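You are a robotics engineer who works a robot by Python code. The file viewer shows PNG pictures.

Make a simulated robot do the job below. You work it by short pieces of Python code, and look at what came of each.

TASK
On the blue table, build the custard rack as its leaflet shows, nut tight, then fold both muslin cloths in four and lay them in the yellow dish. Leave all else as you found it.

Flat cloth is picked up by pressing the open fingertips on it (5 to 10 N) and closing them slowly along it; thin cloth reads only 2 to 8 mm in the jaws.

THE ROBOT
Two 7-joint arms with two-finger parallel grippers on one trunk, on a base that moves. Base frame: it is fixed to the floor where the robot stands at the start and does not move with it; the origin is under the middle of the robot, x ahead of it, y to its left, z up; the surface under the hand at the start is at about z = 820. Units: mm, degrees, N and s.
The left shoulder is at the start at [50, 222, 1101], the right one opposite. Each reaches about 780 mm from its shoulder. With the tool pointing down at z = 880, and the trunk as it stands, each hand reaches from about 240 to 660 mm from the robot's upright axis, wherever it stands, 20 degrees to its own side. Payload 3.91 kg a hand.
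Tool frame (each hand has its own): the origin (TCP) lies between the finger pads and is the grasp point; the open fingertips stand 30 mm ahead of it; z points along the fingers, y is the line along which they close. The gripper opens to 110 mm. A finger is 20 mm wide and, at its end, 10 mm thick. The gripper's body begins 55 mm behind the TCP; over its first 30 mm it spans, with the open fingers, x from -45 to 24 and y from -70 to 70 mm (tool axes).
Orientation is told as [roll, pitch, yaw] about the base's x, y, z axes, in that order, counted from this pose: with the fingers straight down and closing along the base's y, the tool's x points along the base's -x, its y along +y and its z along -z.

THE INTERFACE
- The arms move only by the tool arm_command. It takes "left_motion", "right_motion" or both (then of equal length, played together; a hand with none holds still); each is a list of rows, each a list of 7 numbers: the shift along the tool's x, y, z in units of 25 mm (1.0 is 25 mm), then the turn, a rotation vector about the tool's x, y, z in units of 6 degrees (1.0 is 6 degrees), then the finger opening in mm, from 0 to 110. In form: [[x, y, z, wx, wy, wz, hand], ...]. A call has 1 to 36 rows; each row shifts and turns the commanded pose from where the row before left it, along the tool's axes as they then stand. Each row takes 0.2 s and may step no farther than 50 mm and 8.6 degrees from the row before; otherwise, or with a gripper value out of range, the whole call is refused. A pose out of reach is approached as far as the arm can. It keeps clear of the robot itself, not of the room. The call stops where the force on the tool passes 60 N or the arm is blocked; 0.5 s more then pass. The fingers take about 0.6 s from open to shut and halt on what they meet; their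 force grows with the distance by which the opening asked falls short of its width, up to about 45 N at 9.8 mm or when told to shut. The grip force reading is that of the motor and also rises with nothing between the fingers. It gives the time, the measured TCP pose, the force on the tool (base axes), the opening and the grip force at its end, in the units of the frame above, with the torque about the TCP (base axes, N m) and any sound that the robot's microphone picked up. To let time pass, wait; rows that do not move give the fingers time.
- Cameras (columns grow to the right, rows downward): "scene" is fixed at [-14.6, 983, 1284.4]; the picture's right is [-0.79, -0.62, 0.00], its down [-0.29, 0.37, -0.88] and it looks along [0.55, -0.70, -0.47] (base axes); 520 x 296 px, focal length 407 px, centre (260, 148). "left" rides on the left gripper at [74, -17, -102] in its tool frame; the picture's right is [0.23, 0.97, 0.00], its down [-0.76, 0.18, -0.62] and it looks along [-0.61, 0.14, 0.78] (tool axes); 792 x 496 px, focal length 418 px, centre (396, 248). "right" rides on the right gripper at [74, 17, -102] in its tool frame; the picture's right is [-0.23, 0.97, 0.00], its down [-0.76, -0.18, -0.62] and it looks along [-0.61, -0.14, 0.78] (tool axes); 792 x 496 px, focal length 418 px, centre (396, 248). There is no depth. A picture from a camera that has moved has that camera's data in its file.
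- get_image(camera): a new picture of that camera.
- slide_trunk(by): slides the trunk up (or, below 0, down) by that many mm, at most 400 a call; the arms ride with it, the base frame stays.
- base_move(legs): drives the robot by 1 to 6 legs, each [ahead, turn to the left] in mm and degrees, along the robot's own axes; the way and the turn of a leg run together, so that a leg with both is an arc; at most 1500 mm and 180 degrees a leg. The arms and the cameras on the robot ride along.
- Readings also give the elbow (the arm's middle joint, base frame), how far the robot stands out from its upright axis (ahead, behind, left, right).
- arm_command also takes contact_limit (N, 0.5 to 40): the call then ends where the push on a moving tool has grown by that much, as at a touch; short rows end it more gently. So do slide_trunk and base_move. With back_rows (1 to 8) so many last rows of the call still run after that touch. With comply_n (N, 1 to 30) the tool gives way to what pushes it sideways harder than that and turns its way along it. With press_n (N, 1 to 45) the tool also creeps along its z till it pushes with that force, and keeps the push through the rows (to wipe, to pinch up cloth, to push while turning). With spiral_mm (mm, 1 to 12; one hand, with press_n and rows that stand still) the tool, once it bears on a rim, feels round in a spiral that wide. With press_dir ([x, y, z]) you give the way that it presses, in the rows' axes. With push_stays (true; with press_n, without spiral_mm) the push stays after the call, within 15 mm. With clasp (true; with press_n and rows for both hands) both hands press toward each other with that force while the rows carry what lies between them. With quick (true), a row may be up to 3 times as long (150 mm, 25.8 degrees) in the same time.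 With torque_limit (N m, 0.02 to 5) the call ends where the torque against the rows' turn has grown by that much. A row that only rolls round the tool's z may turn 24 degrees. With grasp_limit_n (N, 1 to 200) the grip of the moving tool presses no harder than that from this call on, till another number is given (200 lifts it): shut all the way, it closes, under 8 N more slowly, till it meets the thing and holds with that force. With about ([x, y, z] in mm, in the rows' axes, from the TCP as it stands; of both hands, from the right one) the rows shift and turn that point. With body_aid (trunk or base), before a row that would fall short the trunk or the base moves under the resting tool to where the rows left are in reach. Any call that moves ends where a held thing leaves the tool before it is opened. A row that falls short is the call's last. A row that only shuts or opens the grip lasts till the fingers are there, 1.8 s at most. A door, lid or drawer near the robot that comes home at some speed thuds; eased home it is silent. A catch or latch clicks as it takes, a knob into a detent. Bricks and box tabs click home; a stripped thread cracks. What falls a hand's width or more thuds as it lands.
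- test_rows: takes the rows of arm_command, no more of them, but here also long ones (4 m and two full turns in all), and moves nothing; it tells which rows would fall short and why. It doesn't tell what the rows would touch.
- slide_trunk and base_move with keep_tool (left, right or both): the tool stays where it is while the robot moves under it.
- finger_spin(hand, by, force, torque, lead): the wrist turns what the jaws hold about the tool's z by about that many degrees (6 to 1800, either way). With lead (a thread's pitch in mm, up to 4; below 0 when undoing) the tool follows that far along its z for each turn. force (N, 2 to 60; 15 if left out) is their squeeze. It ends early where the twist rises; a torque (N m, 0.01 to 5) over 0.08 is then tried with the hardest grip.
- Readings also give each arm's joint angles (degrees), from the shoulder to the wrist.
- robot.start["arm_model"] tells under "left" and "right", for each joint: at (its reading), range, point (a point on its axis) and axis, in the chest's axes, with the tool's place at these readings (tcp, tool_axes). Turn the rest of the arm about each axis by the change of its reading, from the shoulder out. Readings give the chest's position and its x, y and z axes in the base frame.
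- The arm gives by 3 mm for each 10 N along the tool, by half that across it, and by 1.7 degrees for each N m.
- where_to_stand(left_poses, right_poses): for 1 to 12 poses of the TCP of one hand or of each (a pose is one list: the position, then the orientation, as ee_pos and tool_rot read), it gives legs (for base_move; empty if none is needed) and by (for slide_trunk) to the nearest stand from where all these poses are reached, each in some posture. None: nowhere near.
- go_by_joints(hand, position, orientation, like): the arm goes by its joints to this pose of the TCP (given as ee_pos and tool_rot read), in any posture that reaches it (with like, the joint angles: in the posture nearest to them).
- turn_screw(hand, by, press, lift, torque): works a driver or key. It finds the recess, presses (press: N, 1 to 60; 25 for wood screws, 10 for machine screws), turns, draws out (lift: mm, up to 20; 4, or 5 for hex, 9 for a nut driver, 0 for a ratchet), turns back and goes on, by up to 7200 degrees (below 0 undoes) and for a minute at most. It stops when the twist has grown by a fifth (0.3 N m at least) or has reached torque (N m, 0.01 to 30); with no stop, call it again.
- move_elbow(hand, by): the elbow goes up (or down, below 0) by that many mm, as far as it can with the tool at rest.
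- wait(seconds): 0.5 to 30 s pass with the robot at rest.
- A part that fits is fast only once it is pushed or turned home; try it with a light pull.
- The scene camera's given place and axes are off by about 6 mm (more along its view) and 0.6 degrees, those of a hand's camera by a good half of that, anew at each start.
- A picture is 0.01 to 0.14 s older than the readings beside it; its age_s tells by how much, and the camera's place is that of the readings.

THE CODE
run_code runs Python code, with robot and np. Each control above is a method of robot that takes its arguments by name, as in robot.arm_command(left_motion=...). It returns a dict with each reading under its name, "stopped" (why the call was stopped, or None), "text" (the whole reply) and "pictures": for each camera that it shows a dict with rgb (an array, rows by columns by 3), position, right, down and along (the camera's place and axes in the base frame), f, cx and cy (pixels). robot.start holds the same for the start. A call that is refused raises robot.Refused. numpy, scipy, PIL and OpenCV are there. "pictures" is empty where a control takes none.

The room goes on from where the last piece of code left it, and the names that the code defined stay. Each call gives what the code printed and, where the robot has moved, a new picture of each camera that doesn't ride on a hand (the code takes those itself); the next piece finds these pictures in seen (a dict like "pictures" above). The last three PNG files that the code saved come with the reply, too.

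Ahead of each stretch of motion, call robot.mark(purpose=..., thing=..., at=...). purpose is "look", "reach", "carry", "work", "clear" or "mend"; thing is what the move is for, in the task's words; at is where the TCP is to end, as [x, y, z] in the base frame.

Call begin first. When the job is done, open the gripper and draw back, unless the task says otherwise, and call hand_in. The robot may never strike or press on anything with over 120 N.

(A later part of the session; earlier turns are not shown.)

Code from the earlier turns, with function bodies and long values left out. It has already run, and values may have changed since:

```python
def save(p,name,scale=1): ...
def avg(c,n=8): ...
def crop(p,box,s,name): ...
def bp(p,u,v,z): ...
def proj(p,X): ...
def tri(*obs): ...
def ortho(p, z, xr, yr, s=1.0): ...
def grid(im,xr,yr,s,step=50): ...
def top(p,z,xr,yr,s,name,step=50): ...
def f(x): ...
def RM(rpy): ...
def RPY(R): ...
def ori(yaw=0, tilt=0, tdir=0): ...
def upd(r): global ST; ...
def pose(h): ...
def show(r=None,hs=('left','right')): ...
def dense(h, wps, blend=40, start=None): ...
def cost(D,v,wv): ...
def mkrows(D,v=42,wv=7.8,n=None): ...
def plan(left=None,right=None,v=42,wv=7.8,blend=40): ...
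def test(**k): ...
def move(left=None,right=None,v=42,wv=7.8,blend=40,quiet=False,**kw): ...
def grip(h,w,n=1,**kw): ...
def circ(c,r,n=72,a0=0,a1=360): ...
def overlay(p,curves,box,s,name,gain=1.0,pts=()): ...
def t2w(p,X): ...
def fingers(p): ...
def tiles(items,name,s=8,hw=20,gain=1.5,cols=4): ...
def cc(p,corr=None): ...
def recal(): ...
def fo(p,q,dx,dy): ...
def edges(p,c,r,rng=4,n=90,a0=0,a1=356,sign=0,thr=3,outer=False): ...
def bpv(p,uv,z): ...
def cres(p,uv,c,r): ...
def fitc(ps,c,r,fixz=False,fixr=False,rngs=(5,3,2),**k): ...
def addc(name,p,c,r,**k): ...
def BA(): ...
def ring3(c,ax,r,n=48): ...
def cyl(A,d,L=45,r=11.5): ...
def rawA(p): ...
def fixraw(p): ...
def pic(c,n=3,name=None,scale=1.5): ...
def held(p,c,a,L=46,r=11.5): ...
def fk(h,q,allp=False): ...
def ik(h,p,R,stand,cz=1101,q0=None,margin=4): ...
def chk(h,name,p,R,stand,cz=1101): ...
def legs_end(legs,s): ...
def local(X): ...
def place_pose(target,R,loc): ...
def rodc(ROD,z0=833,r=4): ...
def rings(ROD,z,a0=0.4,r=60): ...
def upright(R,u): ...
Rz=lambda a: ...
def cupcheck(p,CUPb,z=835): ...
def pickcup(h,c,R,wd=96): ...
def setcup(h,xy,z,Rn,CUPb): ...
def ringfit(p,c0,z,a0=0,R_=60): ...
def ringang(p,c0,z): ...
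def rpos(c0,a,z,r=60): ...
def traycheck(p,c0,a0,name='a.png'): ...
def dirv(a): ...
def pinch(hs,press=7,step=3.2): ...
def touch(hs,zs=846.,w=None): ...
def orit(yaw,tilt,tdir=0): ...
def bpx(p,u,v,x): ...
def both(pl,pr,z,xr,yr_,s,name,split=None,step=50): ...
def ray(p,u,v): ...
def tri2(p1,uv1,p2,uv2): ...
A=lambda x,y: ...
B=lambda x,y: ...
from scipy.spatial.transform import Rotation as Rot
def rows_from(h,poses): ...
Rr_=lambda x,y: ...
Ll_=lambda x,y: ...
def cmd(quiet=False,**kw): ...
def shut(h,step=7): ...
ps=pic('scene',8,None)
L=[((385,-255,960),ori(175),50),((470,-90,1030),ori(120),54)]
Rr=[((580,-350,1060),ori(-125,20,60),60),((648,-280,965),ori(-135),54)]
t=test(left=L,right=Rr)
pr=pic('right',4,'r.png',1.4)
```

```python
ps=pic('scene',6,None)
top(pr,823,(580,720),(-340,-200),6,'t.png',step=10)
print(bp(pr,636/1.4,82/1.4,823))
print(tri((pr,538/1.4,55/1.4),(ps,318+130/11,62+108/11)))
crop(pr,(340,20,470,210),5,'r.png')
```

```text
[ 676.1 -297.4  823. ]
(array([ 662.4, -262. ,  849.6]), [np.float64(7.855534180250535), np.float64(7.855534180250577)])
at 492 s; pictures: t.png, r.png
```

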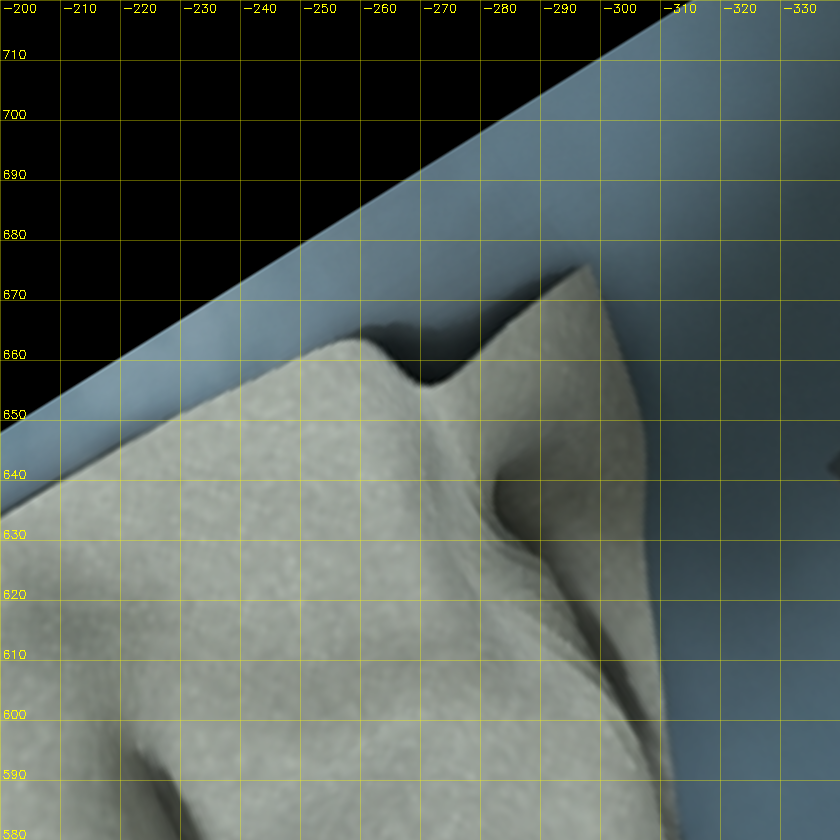

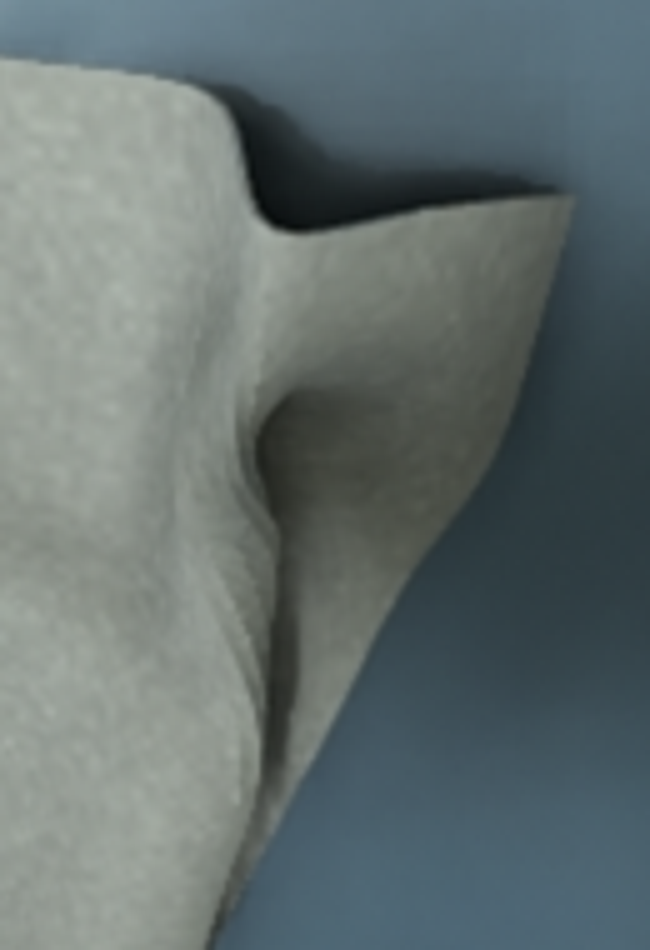

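```python
robot.mark(purpose='reach',thing='white muslin cloth',at=[657,-282,853])
Rq=ori(-152)
move(right=[((656,-282,900),Rq,44),((656,-282,862),Rq,44)],v=26,quiet=True)
move(right=[((656,-282,848),Rq,44)],v=4,contact_limit=5)
robot.mark(purpose='mend',thing='white muslin cloth',at=[657,-282,852])
pinch(['right'],press=6,step=4)
pr=pic('right',2,'r.png',1.2)
```

```text
t 495.7 stopped stopped in row 5 (right hand): the force on the tool changed by as much as was asked; the commanded pose now lies on the row's line, as far along as the tool got base [130.6, -130.2, -10.2] chest [129.4, -131.5, 1103.4]
  right [656.6, -282.2, 851.3] [0.1, 0.0, -152.4] F [-0.2, 2.2, 1.0] T [-0.37, 0.16, 0.14] w 42.7 g 0.0 q [94.0, 8.6, -111.9, 59.9, -75.5, 73.8, 10.5] el [426.0, -438.0, 1117.0]
  > right joints allow a turn about the tool's z of: [170.0, -180.0]
  > stopped in row 5 (right hand): the force on the tool changed by as much as was asked; the commanded pose now lies on the row's line, as far along as the tool got
t 504.3 stopped None base [130.6, -130.2, -10.2] chest [129.1, -131.4, 1103.4]
  right [656.7, -281.6, 851.3] [0.1, -0.1, -152.3] F [-0.3, 1.8, 4.8] T [-0.45, 0.27, 0.16] w 2.4 g 35.1 q [93.8, 8.3, -111.7, 59.5, -75.6, 74.1, 10.3] el [426.0, -437.0, 1116.0]
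  > right joints allow a turn about the tool's z of: [170.0, -180.0]
at 505 s; pictures: scene, r.png
```

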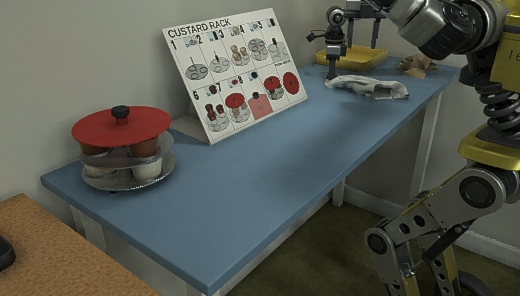

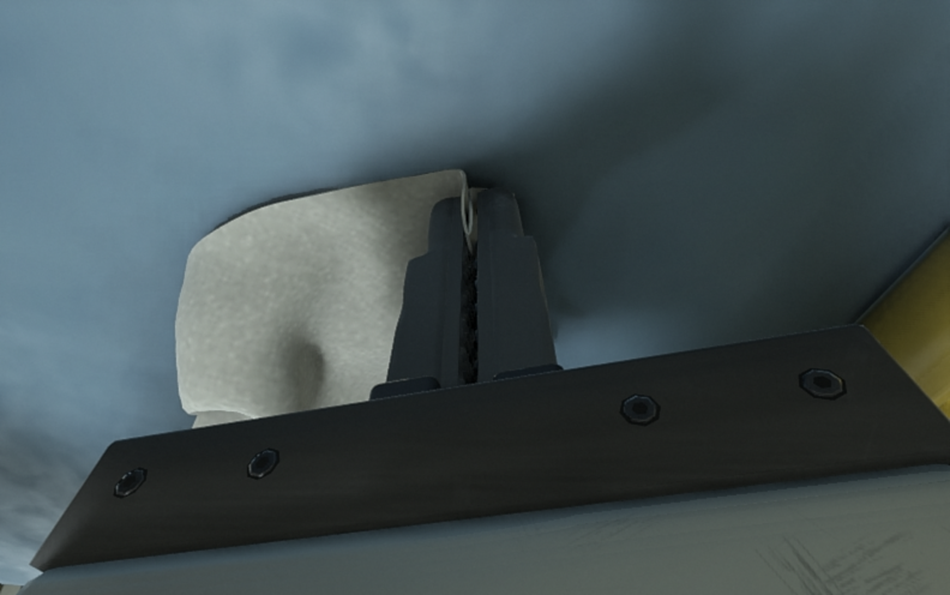

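```python
robot.mark(purpose='mend',thing='white muslin cloth',at=[520,-290,1215])
Rr=[((630,-285,960),ori(-150),0),((520,-290,1215),ori(-135),0)]
L=[((510,-10,1040),ori(98,72,-85),70)]
t=test(left=L,right=Rr,v=26);print(t['text'][-200:])
if 'every row' in t['text']: move(left=L,right=Rr,v=26)
upd(robot.wait(seconds=0.6))
pl=pic('left',4,'l.png',1.4)
pr=pic('right',3,'r.png',1.2)
```

```text
17 rows: every row is in reach
every row is in reach
t 508.4 stopped None base [130.6, -130.2, -10.2] chest [129.4, -131.4, 1102.9]
  left [510.7, -9.7, 1039.7] [9.2, 71.9, 105.0] F [-1.9, 1.4, -2.3] T [-0.05, -0.15, 0.53] w 68.3 g 0.0 q [107.3, 91.5, -108.2, 128.5, -28.6, 40.6, -65.5] el [284.9, 369.0, 1100.0]
  right [519.0, -290.5, 1212.3] [0.2, 0.1, -134.9] F [0.0, 1.8, -1.1] T [-0.21, 0.05, -0.13] w 2.2 g 34.8 q [135.1, 20.3, -98.7, 75.2, -50.7, 107.5, 2.3] el [324.0, -479.0, 1303.0]
  > left joints allow a turn about the tool's z of: [100.0, -230.0]
  > right joints allow a turn about the tool's z of: [190.0, -180.0]
at 511 s; pictures: scene, l.png, r.png
```

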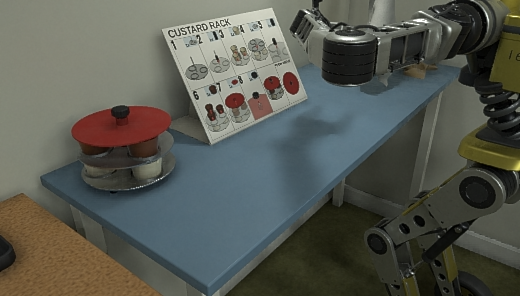

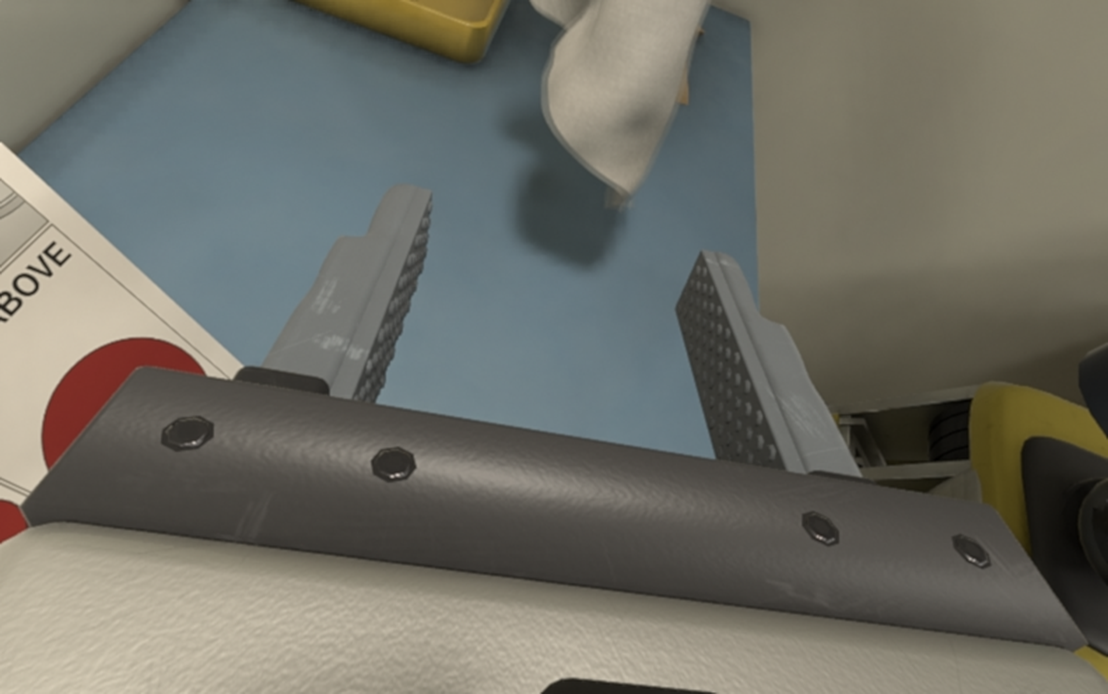

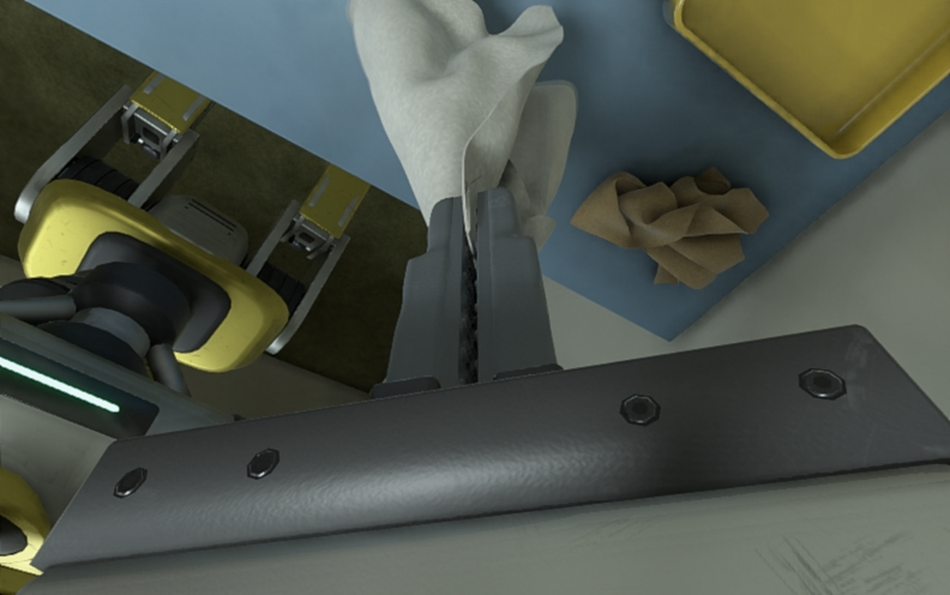

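```python
robot.mark(purpose='look',thing='white muslin cloth',at=[530,-40,1030])
L=[((530,-40,1035),ori(92,100,-88),70)]
t=test(left=L,v=26);print(t['text'][-200:])
if 'every row' in t['text']: move(left=L,v=26)
pl2=pl
pl=pic('left',5,None);crop(pl,(280,0,560,310),4,'l.png')
pr=pic('right',5,None);crop(pr,(270,0,510,220),5,'r.png')
```

```text
5 rows: every row is in reach
every row is in reach
t 512.5 stopped None base [130.6, -130.2, -10.2] chest [129.3, -131.5, 1103.8]
  left [529.9, -40.2, 1035.2] [-179.3, 80.1, -87.5] F [-0.8, 3.4, -3.5] T [-0.03, 0.0, 0.43] w 68.3 g 0.1 q [94.4, 79.3, -116.0, 119.7, 25.9, 45.7, -129.6] el [343.0, 349.0, 1101.0]
  > left joints allow a turn about the tool's z of: [40.0, -310.0]
at 513 s; pictures: scene, l.png, r.png
```

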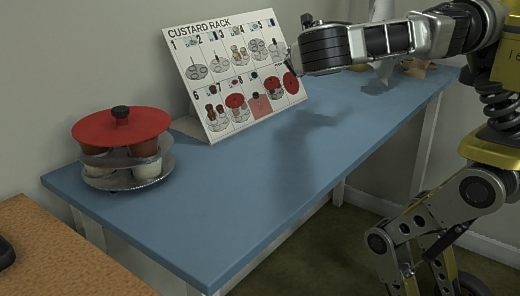

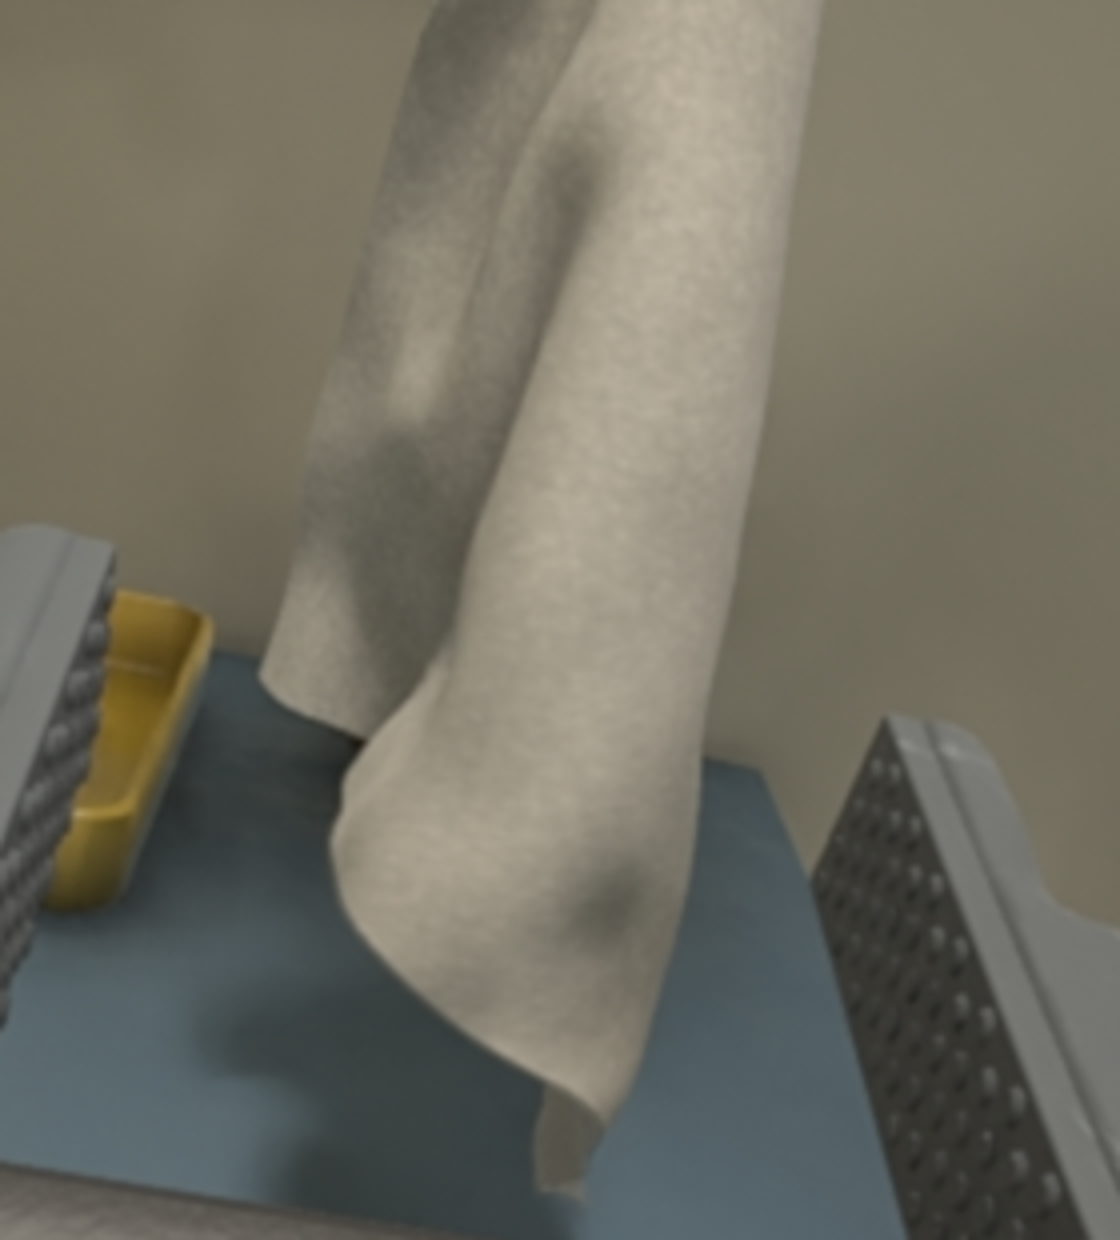

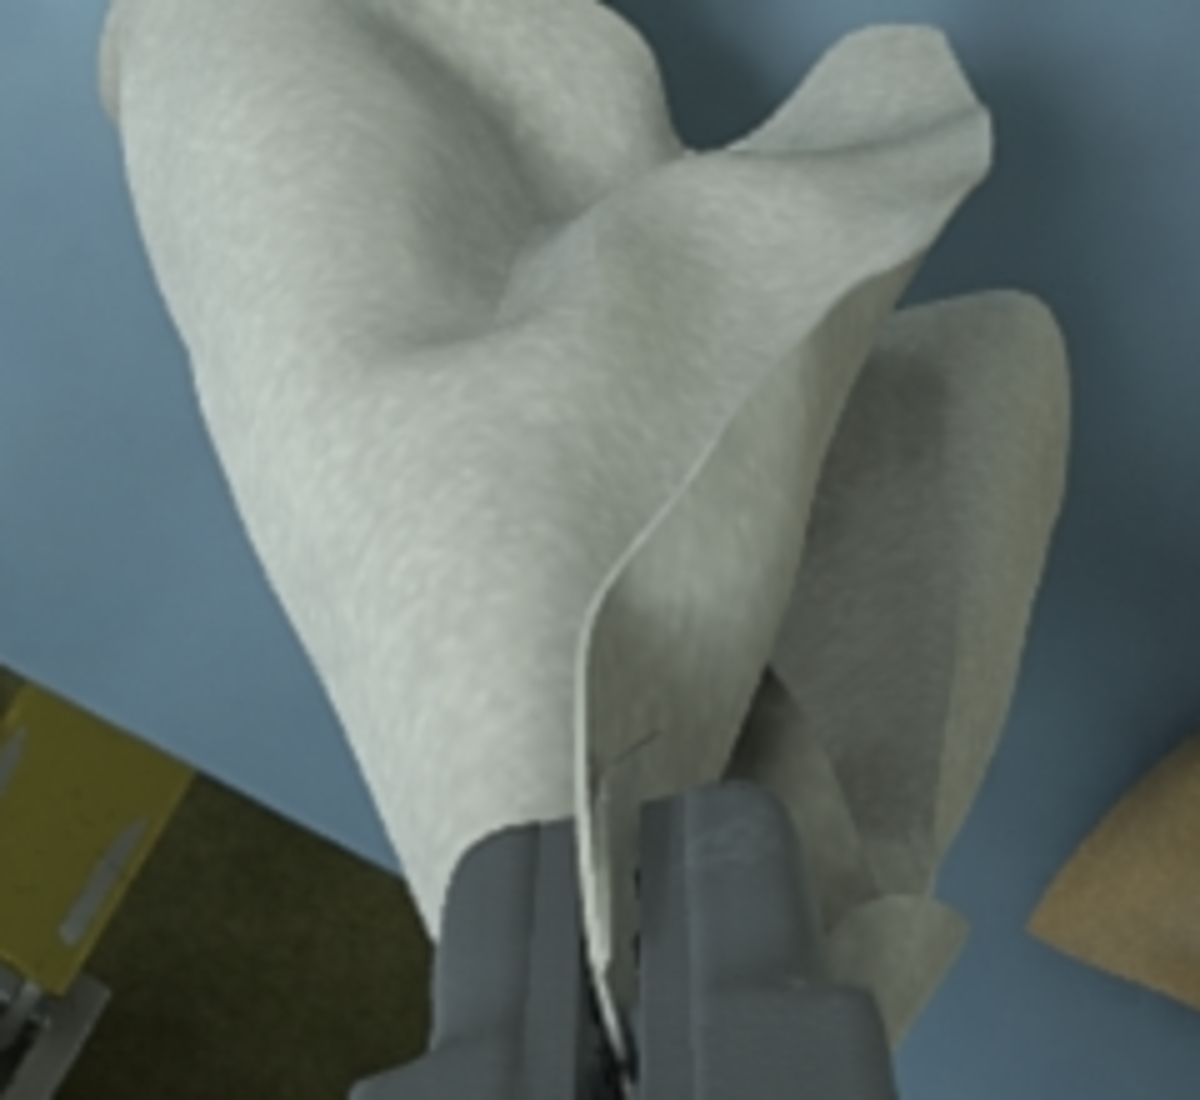

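```python
Lc=lambda x,y:(280+x/4,y/4); Rc=lambda x,y:(270+x/5,y/5)
for a in [(935,30),(988,110),(990,165),(870,28)]:
    print(a,tri((pl,*Lc(262,680)),(pr,*Rc(*a))))
for uv in [(262,680),(362,738),(295,560),(345,340),(420,35)]:
    o,d=ray(pl,*Lc(*uv))
    print(uv,[ (np.round(o+d*(y-o[1])/d[1]),np.round((proj(pr,o+d*(y-o[1])/d[1])[0]-[270,0])*5)) for y in (-240,-270,-300,-330)])
print('low',tri((pl,*Lc(582,1200)),(pl2,628/1.4,208/1.4)))
```

```text
(935, 30) (array([ 562.5, -316.2,  954.2]), [np.float64(0.5420017438269557), np.float64(0.5420017438266312)])
(988, 110) (array([ 560.5, -330.4,  949.5]), [np.float64(2.061554866318734), np.float64(2.0615548663189744)])
(990, 165) (array([ 557.6, -335.4,  948.2]), [np.float64(5.217714687292985), np.float64(5.217714687293128)])
(870, 28) (array([ 560. , -307. ,  957.6]), [np.float64(1.6339349165862982), np.float64(1.6339349165862866)])
(262, 680) [(array([ 559., -240.,  981.]), array([ 468., -260.])), (array([ 560., -270.,  970.]), array([ 667., -132.])), (array([ 561., -300.,  960.]), array([844., -19.])), (array([ 563., -330.,  949.]), array([1001.,   83.]))]
(362, 738) [(array([ 537., -240.,  973.]), array([ 396., -102.])), (array([ 537., -270.,  962.]), array([581.,  23.])), (array([ 536., -300.,  951.]), array([744., 133.])), (array([ 535., -330.,  940.]), array([890., 231.]))]
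(295, 560) [(array([ 557., -240., 1005.]), array([ 447., -231.])), (array([ 558., -270.,  997.]), array([660., -92.])), (array([ 559., -300.,  989.]), array([850.,  31.])), (array([ 560., -330.,  981.]), array([1020.,  141.]))]
(345, 340) [(array([ 555., -240., 1045.]), array([ 413., -189.])), (array([ 556., -270., 1041.]), array([656., -29.])), (array([ 557., -300., 1037.]), array([873., 114.])), (array([ 558., -330., 1033.]), array([1070.,  243.]))]
(420, 35) [(array([ 552., -240., 1094.]), array([ 352., -110.])), (array([ 553., -270., 1095.]), array([642.,  87.])), (array([ 553., -300., 1095.]), array([906., 265.])), (array([ 554., -330., 1095.]), array([1147.,  428.]))]
low (array([ 446.5, -308.1,  827.2]), [np.float64(2.137187278987902), np.float64(2.137187278987971)])
at 513 s; pictures: none, as the robot has not moved
```

```python
robot.mark(purpose='mend',thing='white muslin cloth',at=[545,-265,1230])
Rr=[((530,-280,1225),ori(-55),0),((545,-265,1230),ori(20),0)]
L=[((525,-45,990),ori(92,92,-88),60)]
t=test(left=L,right=Rr,v=26);print(t['text'][-300:])
if 'every row' in t['text']:
    move(left=L,right=Rr,v=26,wv=7)
    upd(robot.wait(seconds=1))
pl=pic('left',5,None);crop(pl,(260,0,560,310),4,'l.png')
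pr=pic('right',5,None);crop(pr,(250,0,530,240),4,'r.png')
```

```text
22 rows: every row is in reach
every row is in reach
t 518.1 stopped None base [130.6, -130.2, -10.2] chest [129.4, -131.5, 1103.2]
  left [525.5, -45.2, 990.0] [-174.7, 87.9, -82.7] F [-0.1, 2.7, -3.0] T [0.03, 0.02, 0.36] w 59.4 g 0.0 q [92.4, 78.2, -118.1, 119.3, 19.2, 41.4, -128.6] el [348.0, 347.0, 1097.0]
  right [545.7, -265.5, 1229.7] [-0.1, 0.1, 19.8] F [-0.5, 0.3, -0.8] T [-0.17, 0.04, 0.05] w 2.2 g 35.3 q [133.4, 11.4, -97.3, 61.2, -52.4, 111.3, -155.9] el [345.0, -437.0, 1304.0]
  > left joints allow a turn about the tool's z of: [50.0, -310.0]
  > right joints allow a turn about the tool's z of: [350.0, -20.0]
at 519 s; pictures: scene, l.png, r.png
```

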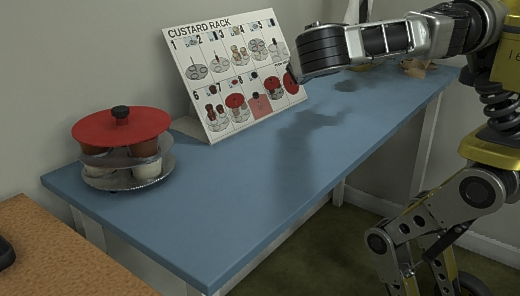

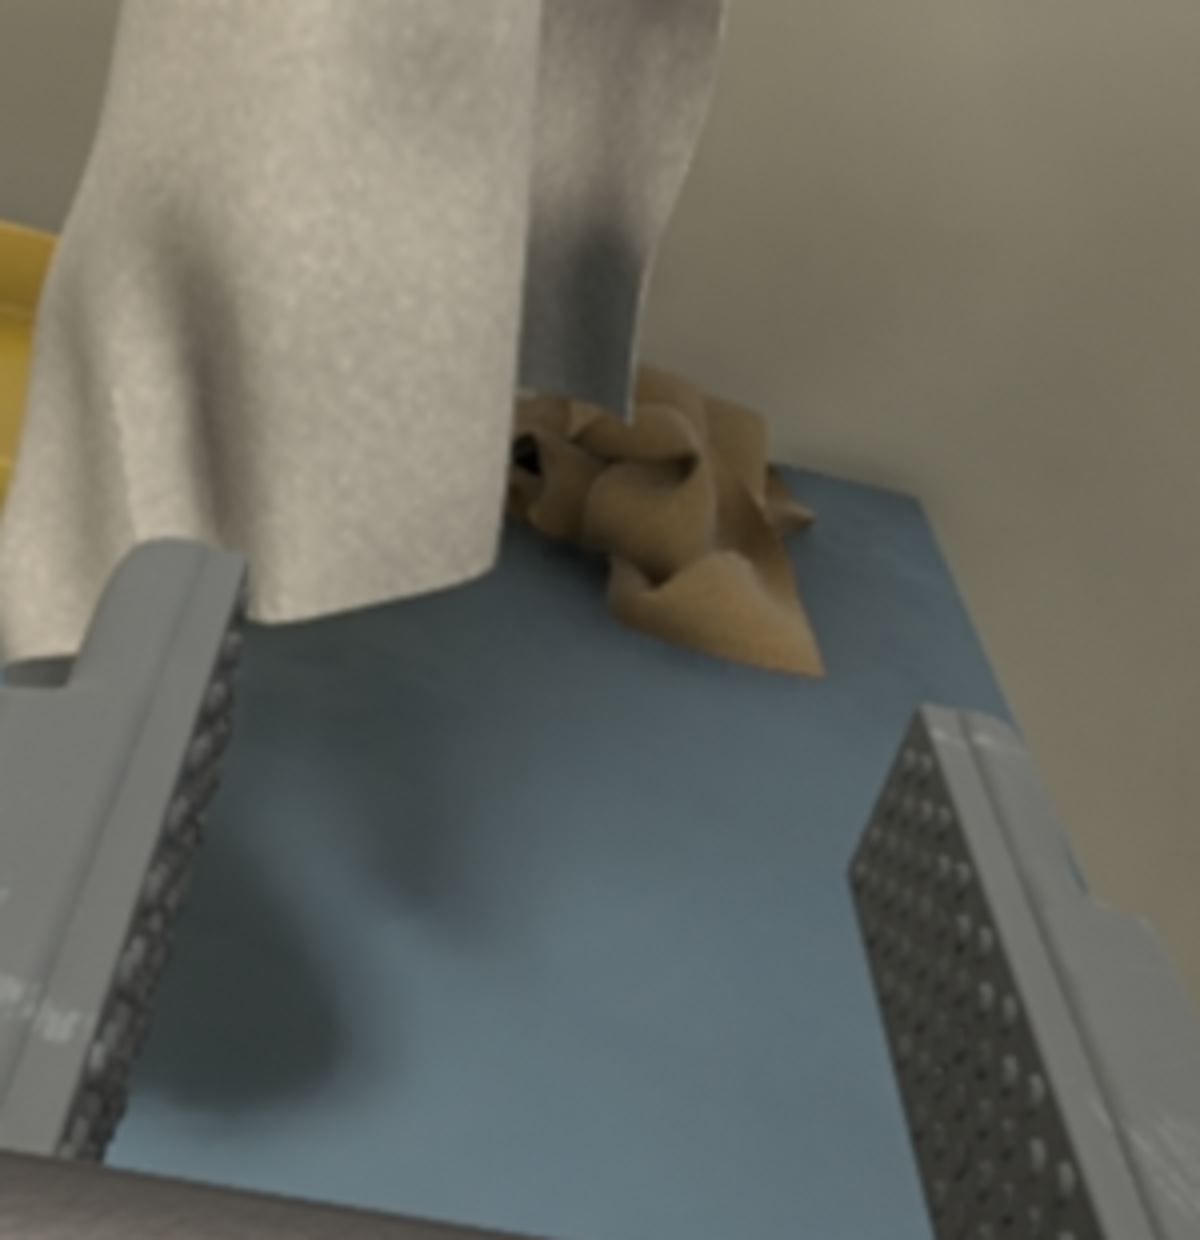

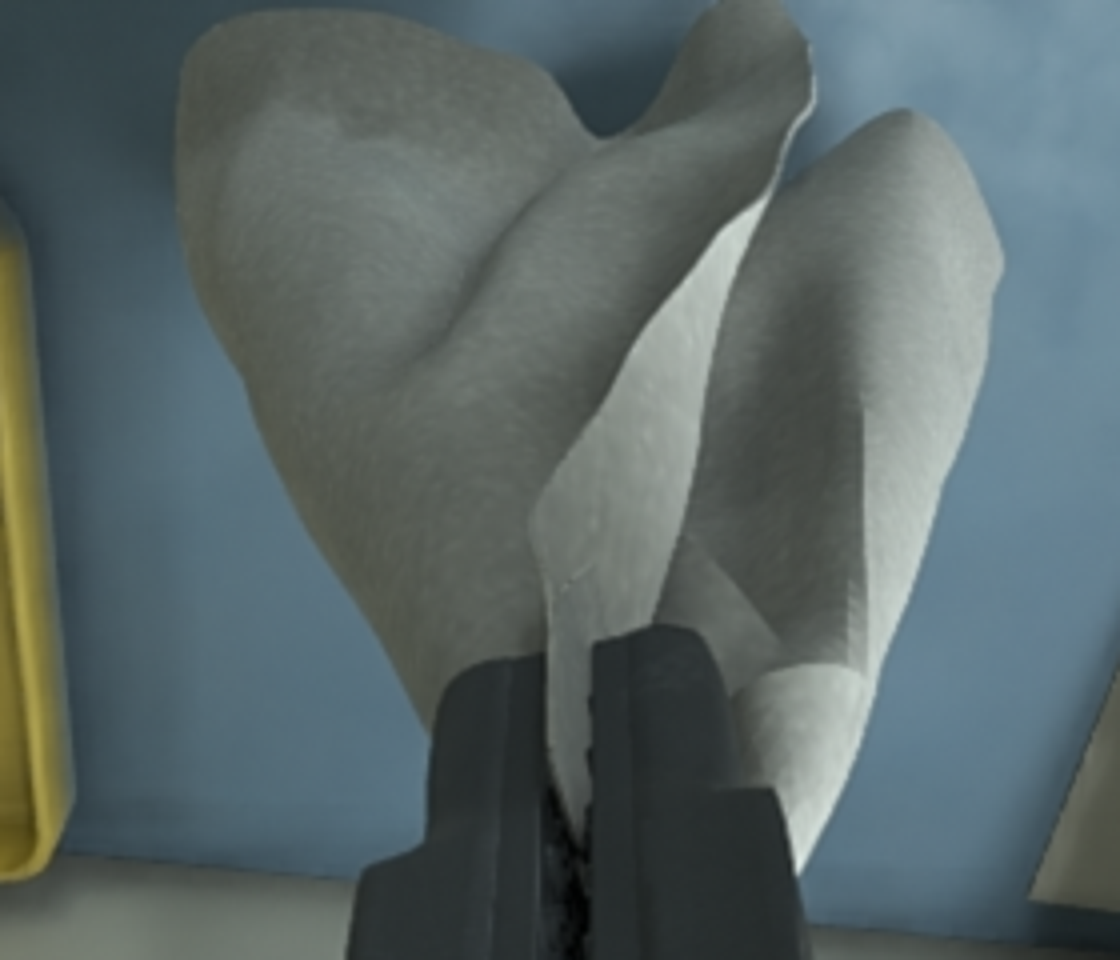

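```python
Lc=lambda x,y:(260+x/4,y/4); Rc=lambda x,y:(250+x/4,y/4)
for a in [(810,45),(815,100),(795,125),(775,0)]:
    print(a,tri((pl,*Lc(630,422)),(pr,*Rc(*a))))
for uv in [(630,422),(640,300),(655,245),(690,160),(722,10),(570,395),(520,392),(495,570),(260,622)]:
    o,d=ray(pl,*Lc(*uv))
    print(uv,[ (np.round(o+d*(y-o[1])/d[1]),np.round((proj(pr,o+d*(y-o[1])/d[1])[0]-[250,0])*4)) for y in (-190,-215,-240,-265)])
```

```text
(810, 45) (array([ 517. , -227.4,  974. ]), [np.float64(3.468836217876989), np.float64(3.4688362178769254)])
(815, 100) (array([ 521.5, -224.4,  975.8]), [np.float64(7.695501840913237), np.float64(7.695501840913168)])
(795, 125) (array([ 523.7, -227. ,  975.6]), [np.float64(10.185384651441275), np.float64(10.185384651441291)])
(775, 0) (array([ 513.6, -235.4,  971.2]), [np.float64(0.7719577361542582), np.float64(0.7719577361541935)])
(630, 422) [(array([ 517., -190.,  985.]), array([1022.,   62.])), (array([ 515., -215.,  977.]), array([886.,  22.])), (array([ 512., -240.,  970.]), array([752., -17.])), (array([ 510., -265.,  962.]), array([621., -55.]))]
(640, 300) [(array([ 520., -190., 1002.]), array([1037.,   99.])), (array([ 518., -215.,  996.]), array([896.,  61.])), (array([ 516., -240.,  990.]), array([757.,  24.])), (array([ 514., -265.,  984.]), array([619., -13.]))]
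(655, 245) [(array([ 520., -190., 1009.]), array([1046.,  107.])), (array([ 518., -215., 1004.]), array([903.,  69.])), (array([ 516., -240.,  999.]), array([761.,  31.])), (array([ 514., -265.,  994.]), array([620.,  -6.]))]
(690, 160) [(array([ 518., -190., 1021.]), array([1063.,  109.])), (array([ 516., -215., 1017.]), array([916.,  70.])), (array([ 514., -240., 1013.]), array([770.,  31.])), (array([ 512., -265., 1009.]), array([623.,  -8.]))]
(722, 10) [(array([ 519., -190., 1039.]), array([1087.,  138.])), (array([ 517., -215., 1037.]), array([934., 100.])), (array([ 515., -240., 1035.]), array([779.,  62.])), (array([ 513., -265., 1032.]), array([623.,  23.]))]
(570, 395) [(array([ 527., -190.,  986.]), array([1010.,  121.])), (array([ 525., -215.,  979.]), array([875.,  88.])), (array([ 524., -240.,  972.]), array([742.,  55.])), (array([ 522., -265.,  964.]), array([613.,  23.]))]
(520, 392) [(array([ 534., -190.,  985.]), array([998., 162.])), (array([ 533., -215.,  978.]), array([864., 133.])), (array([ 533., -240.,  970.]), array([734., 104.])), (array([ 532., -265.,  963.]), array([606.,  76.]))]
(495, 570) [(array([ 532., -190.,  957.]), array([975., 118.])), (array([ 531., -215.,  947.]), array([849.,  87.])), (array([ 530., -240.,  937.]), array([726.,  57.])), (array([ 529., -265.,  927.]), array([608.,  29.]))]
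(260, 622) [(array([ 567., -190.,  940.]), array([921., 275.])), (array([ 569., -215.,  928.]), array([803., 258.])), (array([ 572., -240.,  916.]), array([691., 242.])), (array([ 574., -265.,  904.]), array([584., 227.]))]
at 519 s; pictures: none, as the robot has not moved
```

```python
robot.mark(purpose='reach',thing='white muslin cloth',at=[530,-225,986])
Rr=[((545,-265,1230),ori(-4),0)]
L=[((525,-140,987),ori(95,92,-85),30)]
move(left=L,right=Rr,v=20,wv=4)
upd(robot.wait(seconds=0.6))
pl2=pl
pl=pic('left',5,None);crop(pl,(260,0,560,310),4,'l.png')
pr=pic('right',5,None);crop(pr,(250,0,530,240),4,'r.png')
```

```text
t 521.5 stopped None base [130.6, -130.2, -10.2] chest [129.4, -131.5, 1103.7]
  left [525.3, -140.0, 986.7] [171.4, 88.2, -93.4] F [-0.2, 2.3, -3.3] T [-0.03, 0.04, 0.38] w 31.6 g 0.0 q [80.3, 63.3, -105.4, 122.7, 40.7, 22.5, -149.3] el [410.0, 305.0, 1073.0]
  right [544.9, -265.3, 1230.2] [0.0, 0.1, -4.0] F [0.4, 2.1, -0.5] T [-0.25, 0.07, 0.06] w 2.2 g 35.2 q [134.9, 11.3, -100.1, 61.4, -50.0, 110.0, -133.0] el [340.0, -436.0, 1310.0]
  > left joints allow a turn about the tool's z of: [120.0, -340.0]
  > right joints allow a turn about the tool's z of: [320.0, -40.0]
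at 523 s; pictures: scene, l.png, r.png
```

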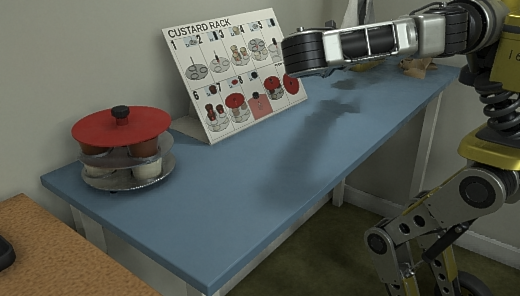

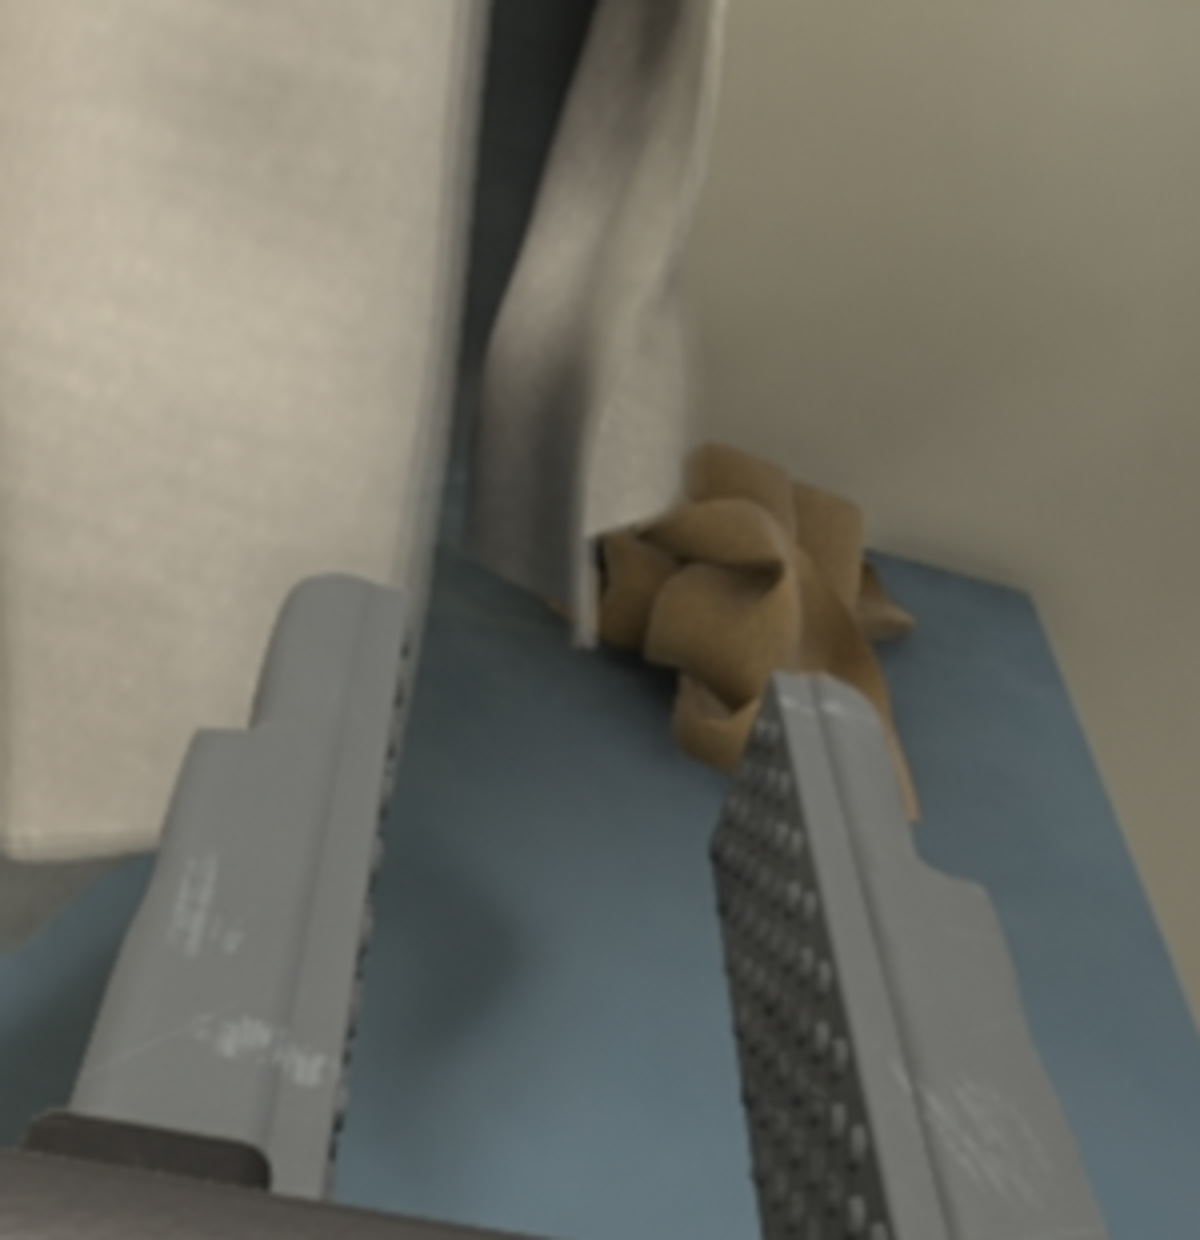

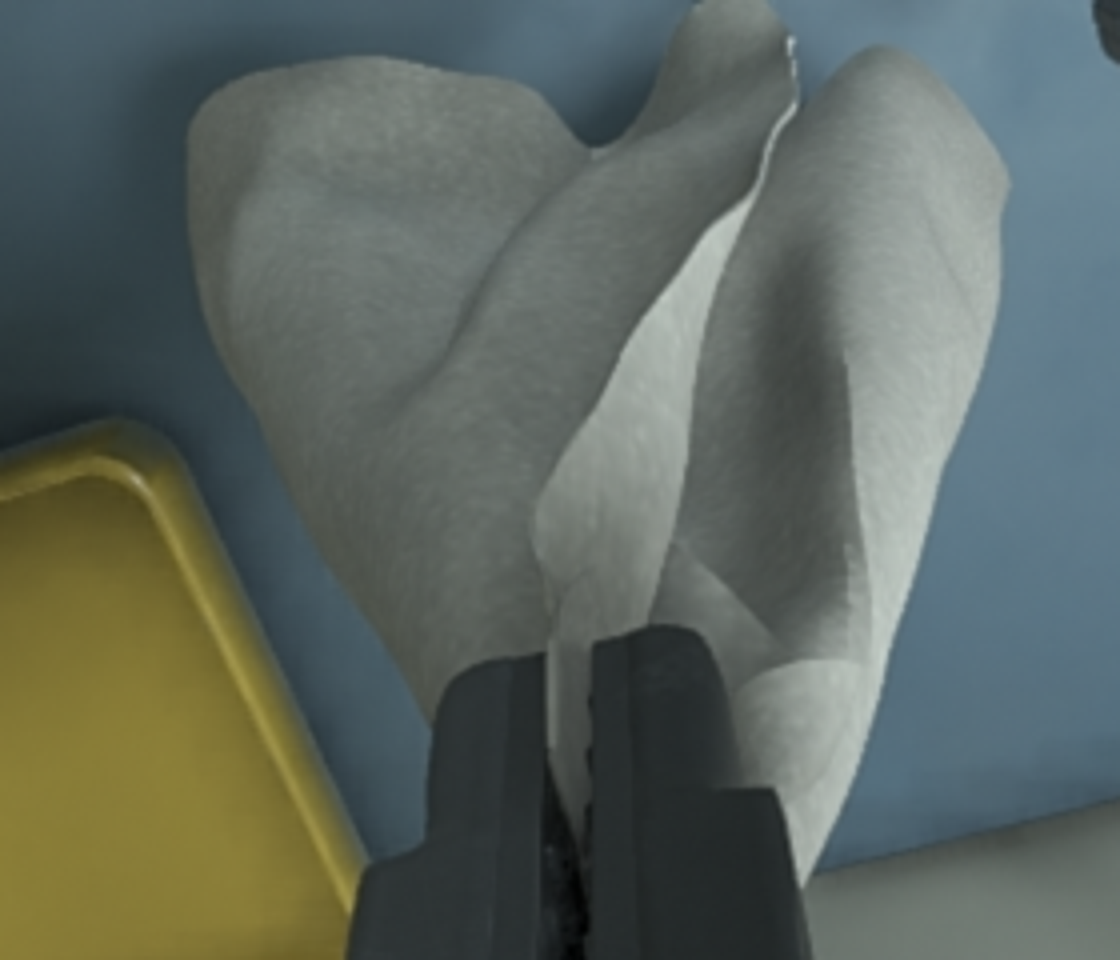

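```python
print(tri((pl,*Lc(585,648)),(pr,*Rc(750,-15))))
for uv,y in [((585,648),-226),((600,450),-226),((620,350),-226),((410,590),-205),((470,540),-255),((680,450),-270)]:
    o,d=ray(pl,*Lc(*uv));print(uv,o+d*(y-o[1])/d[1])
o,d=ray(pl,*Lc(588,600));D=o+d*(-226-o[1])/d[1]
Rg=ori(96,90,-84)
move(left=[((D[0]-3,-190,987),Rg,26),((D[0]+0.5,-228,987),Rg,26)],v=16)
pl=pic('left',2,None);crop(pl,(260,0,560,310),3,'l.png')
pr=pic('right',2,None);crop(pr,(250,0,530,240),3,'r.png')
```

```text
(array([ 525. , -229. ,  969.1]), [np.float64(0.3206091027672543), np.float64(0.32060910276722543)])
(585, 648) [ 525.5 -226.   970.5]
(600, 450) [ 529.9 -226.   994.6]
(620, 350) [ 530.6 -226.  1005.9]
(410, 590) [ 546.6 -205.   981.3]
(470, 540) [ 543.3 -255.   968.5]
(680, 450) [ 517.9 -270.   983.3]
t 524.4 stopped None base [130.6, -130.2, -10.2] chest [129.4, -131.5, 1103.6]
  left [526.9, -228.2, 987.5] [-101.5, 89.8, -5.6] F [-1.9, 1.8, -2.7] T [0.1, -0.09, 0.56] w 25.4 g 0.0 q [64.2, 46.9, -84.3, 118.8, 36.8, 3.8, -148.8] el [449.0, 243.0, 1011.0]
  > left joints allow a turn about the tool's z of: [130.0, -360.0]
at 525 s; pictures: scene, l.png, r.png
```

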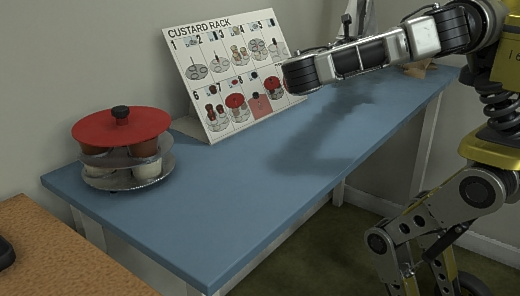

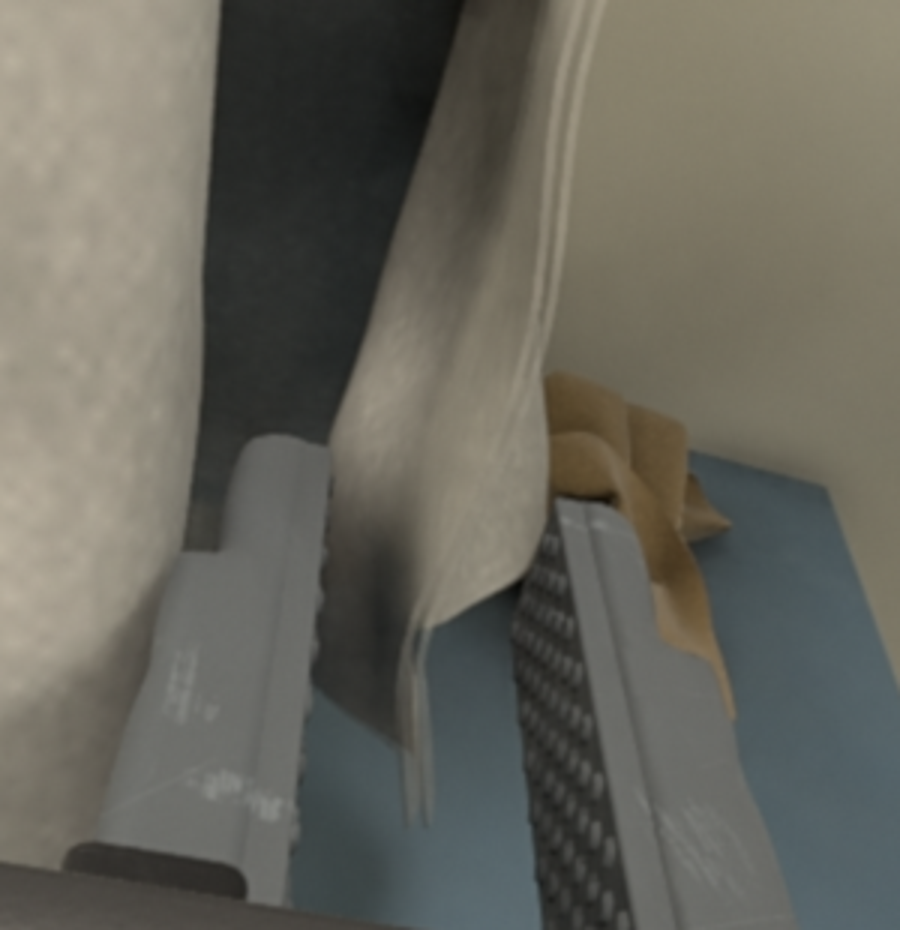

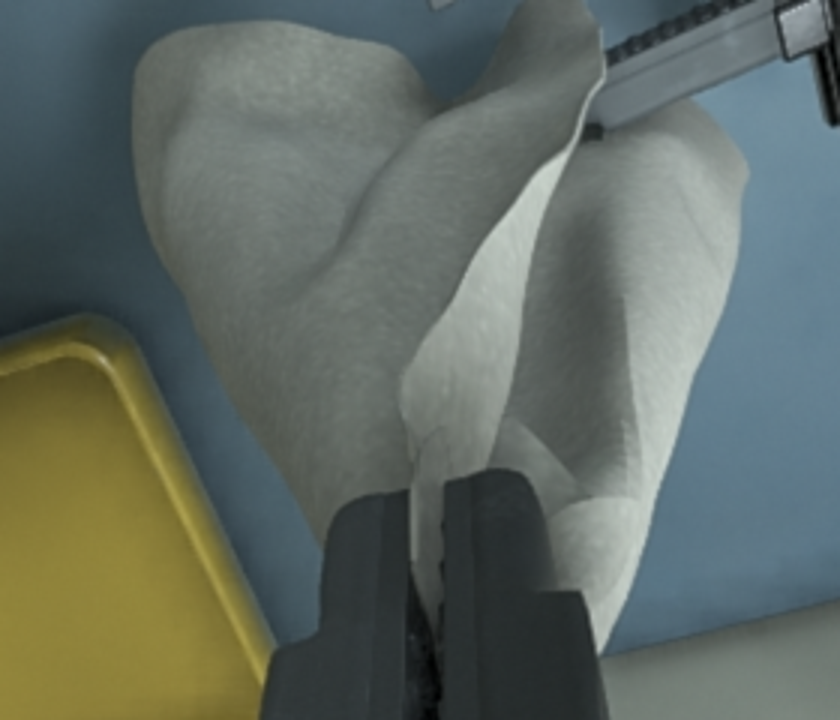

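```python
robot.mark(purpose='mend',thing='white muslin cloth',at=[530,-110,1250])
cmd(left_motion=[[0,0,0,0,0,0,0]])
L=[((525,-105,1100),ori(94,48,-86),0),((530,-110,1250),ori(90),0)]
Rr=[((540,-300,1135),ori(-55,35,90),0),((535,-205,1025),ori(-95,80,85),0)]
t=test(left=L,right=Rr,v=22,wv=6);print(t['text'][-400:])
m=plan(L,Rr,22,6)
def sim_rows(h,rows):
    p,R=pose(h);out=[]
    for r in rows:
        p=p+R@np.array(r[:3])*25;R=R@Rot.from_rotvec(np.radians(np.array(r[3:6])*6)).as_matrix();out.append((p,R))
    return out
a=sim_rows('left',m['left_motion']);b=sim_rows('right',m['right_motion'])
print(np.round([np.linalg.norm(x[0]+30*x[1][:,2]-y[0]-30*y[1][:,2]) for x,y in zip(a,b)]))
```

```text
t 525.7 stopped None base [130.6, -130.2, -10.2] chest [129.4, -131.5, 1103.6]
  left [526.8, -228.0, 987.6] [-108.5, 89.8, -12.6] F [-2.1, 1.9, -2.7] T [0.1, -0.09, 0.58] w 1.9 g 44.8 q [64.3, 46.9, -84.4, 118.9, 36.9, 3.8, -148.8] el [449.0, 243.0, 1011.0]
  > left joints allow a turn about the tool's z of: [130.0, -360.0]
22 rows: every row is in reach
every row is in reach
[203. 187. 172. 160. 150. 143. 140. 140. 142. 144. 144. 141. 138. 134.
 134. 139. 147. 159. 174. 191. 204. 211.]
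at 526 s; pictures: scene
```

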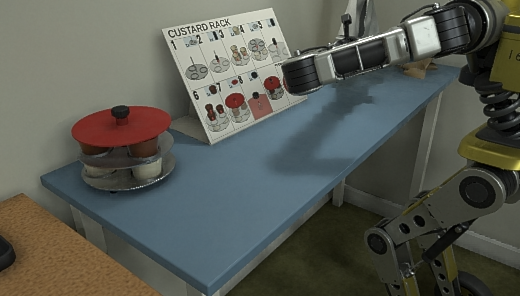

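```python
def hand_pts(h,p,R,w=0):
    s=-17 if h=='left' else 17
    P=[(x,y,z) for x in(-45,24) for y in(-70,-35,0,35,70) for z in(-55,-85,-115)]
    P+=[(74+dx,s+dy,-102+dz) for dx in(-22,22) for dy in(-22,22) for dz in(-30,15)]
    P+=[(x,y*(w/2+10),z) for x in(-10,10) for y in(-1,1) for z in(30,0,-30)]
    P+=[(50*np.cos(t),50*np.sin(t),z) for t in np.arange(8)*np.pi/4 for z in(-150,-190,-230,-270)]
    return p+np.array(P,float)@R.T
def gaps(m):
    a=sim_rows('left',m['left_motion']) if 'left_motion' in m else None
    b=sim_rows('right',m['right_motion']) if 'right_motion' in m else None
    n=len(a or b);a=a or [pose('left')]*n;b=b or [pose('right')]*n
    return np.round([np.linalg.norm(hand_pts('left',*x)[:,None]-hand_pts('right',*y)[None],axis=2).min() for x,y in zip(a,b)])
g=gaps(m);print(g)
if g.min()>30:
    move(left=L,right=Rr,v=22,wv=6)
    pr=pic('right',2,'r.png',1.2)
```

```text
[156. 146. 139. 137. 138. 130. 125. 124. 125. 126. 126. 123. 120. 117.
 117. 123. 132. 145. 154. 162. 171. 176.]
t 532.9 stopped None base [130.6, -130.2, -10.2] chest [129.4, -131.5, 1103.4]
  left [530.3, -110.1, 1244.4] [0.2, -0.5, 89.8] F [-0.3, -1.7, -14.6] T [0.16, -0.06, 0.15] w 1.9 g 45.1 q [150.2, 17.1, -116.9, 73.6, -35.3, 104.2, -30.8] el [381.0, 120.0, 1350.0]
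  right [534.5, -203.0, 1030.4] [-0.2, 81.2, -94.8] F [2.9, 4.3, 16.1] T [0.11, 0.27, 0.71] w 2.2 g 34.7 q [89.1, 45.9, -97.2, 106.0, -7.7, 35.1, -90.2] el [320.0, -596.0, 1097.0]
  > left joints allow a turn about the tool's z of: [150.0, -220.0]
  > right joints allow a turn about the tool's z of: [310.0, -120.0]
at 533 s; pictures: scene, r.png
```

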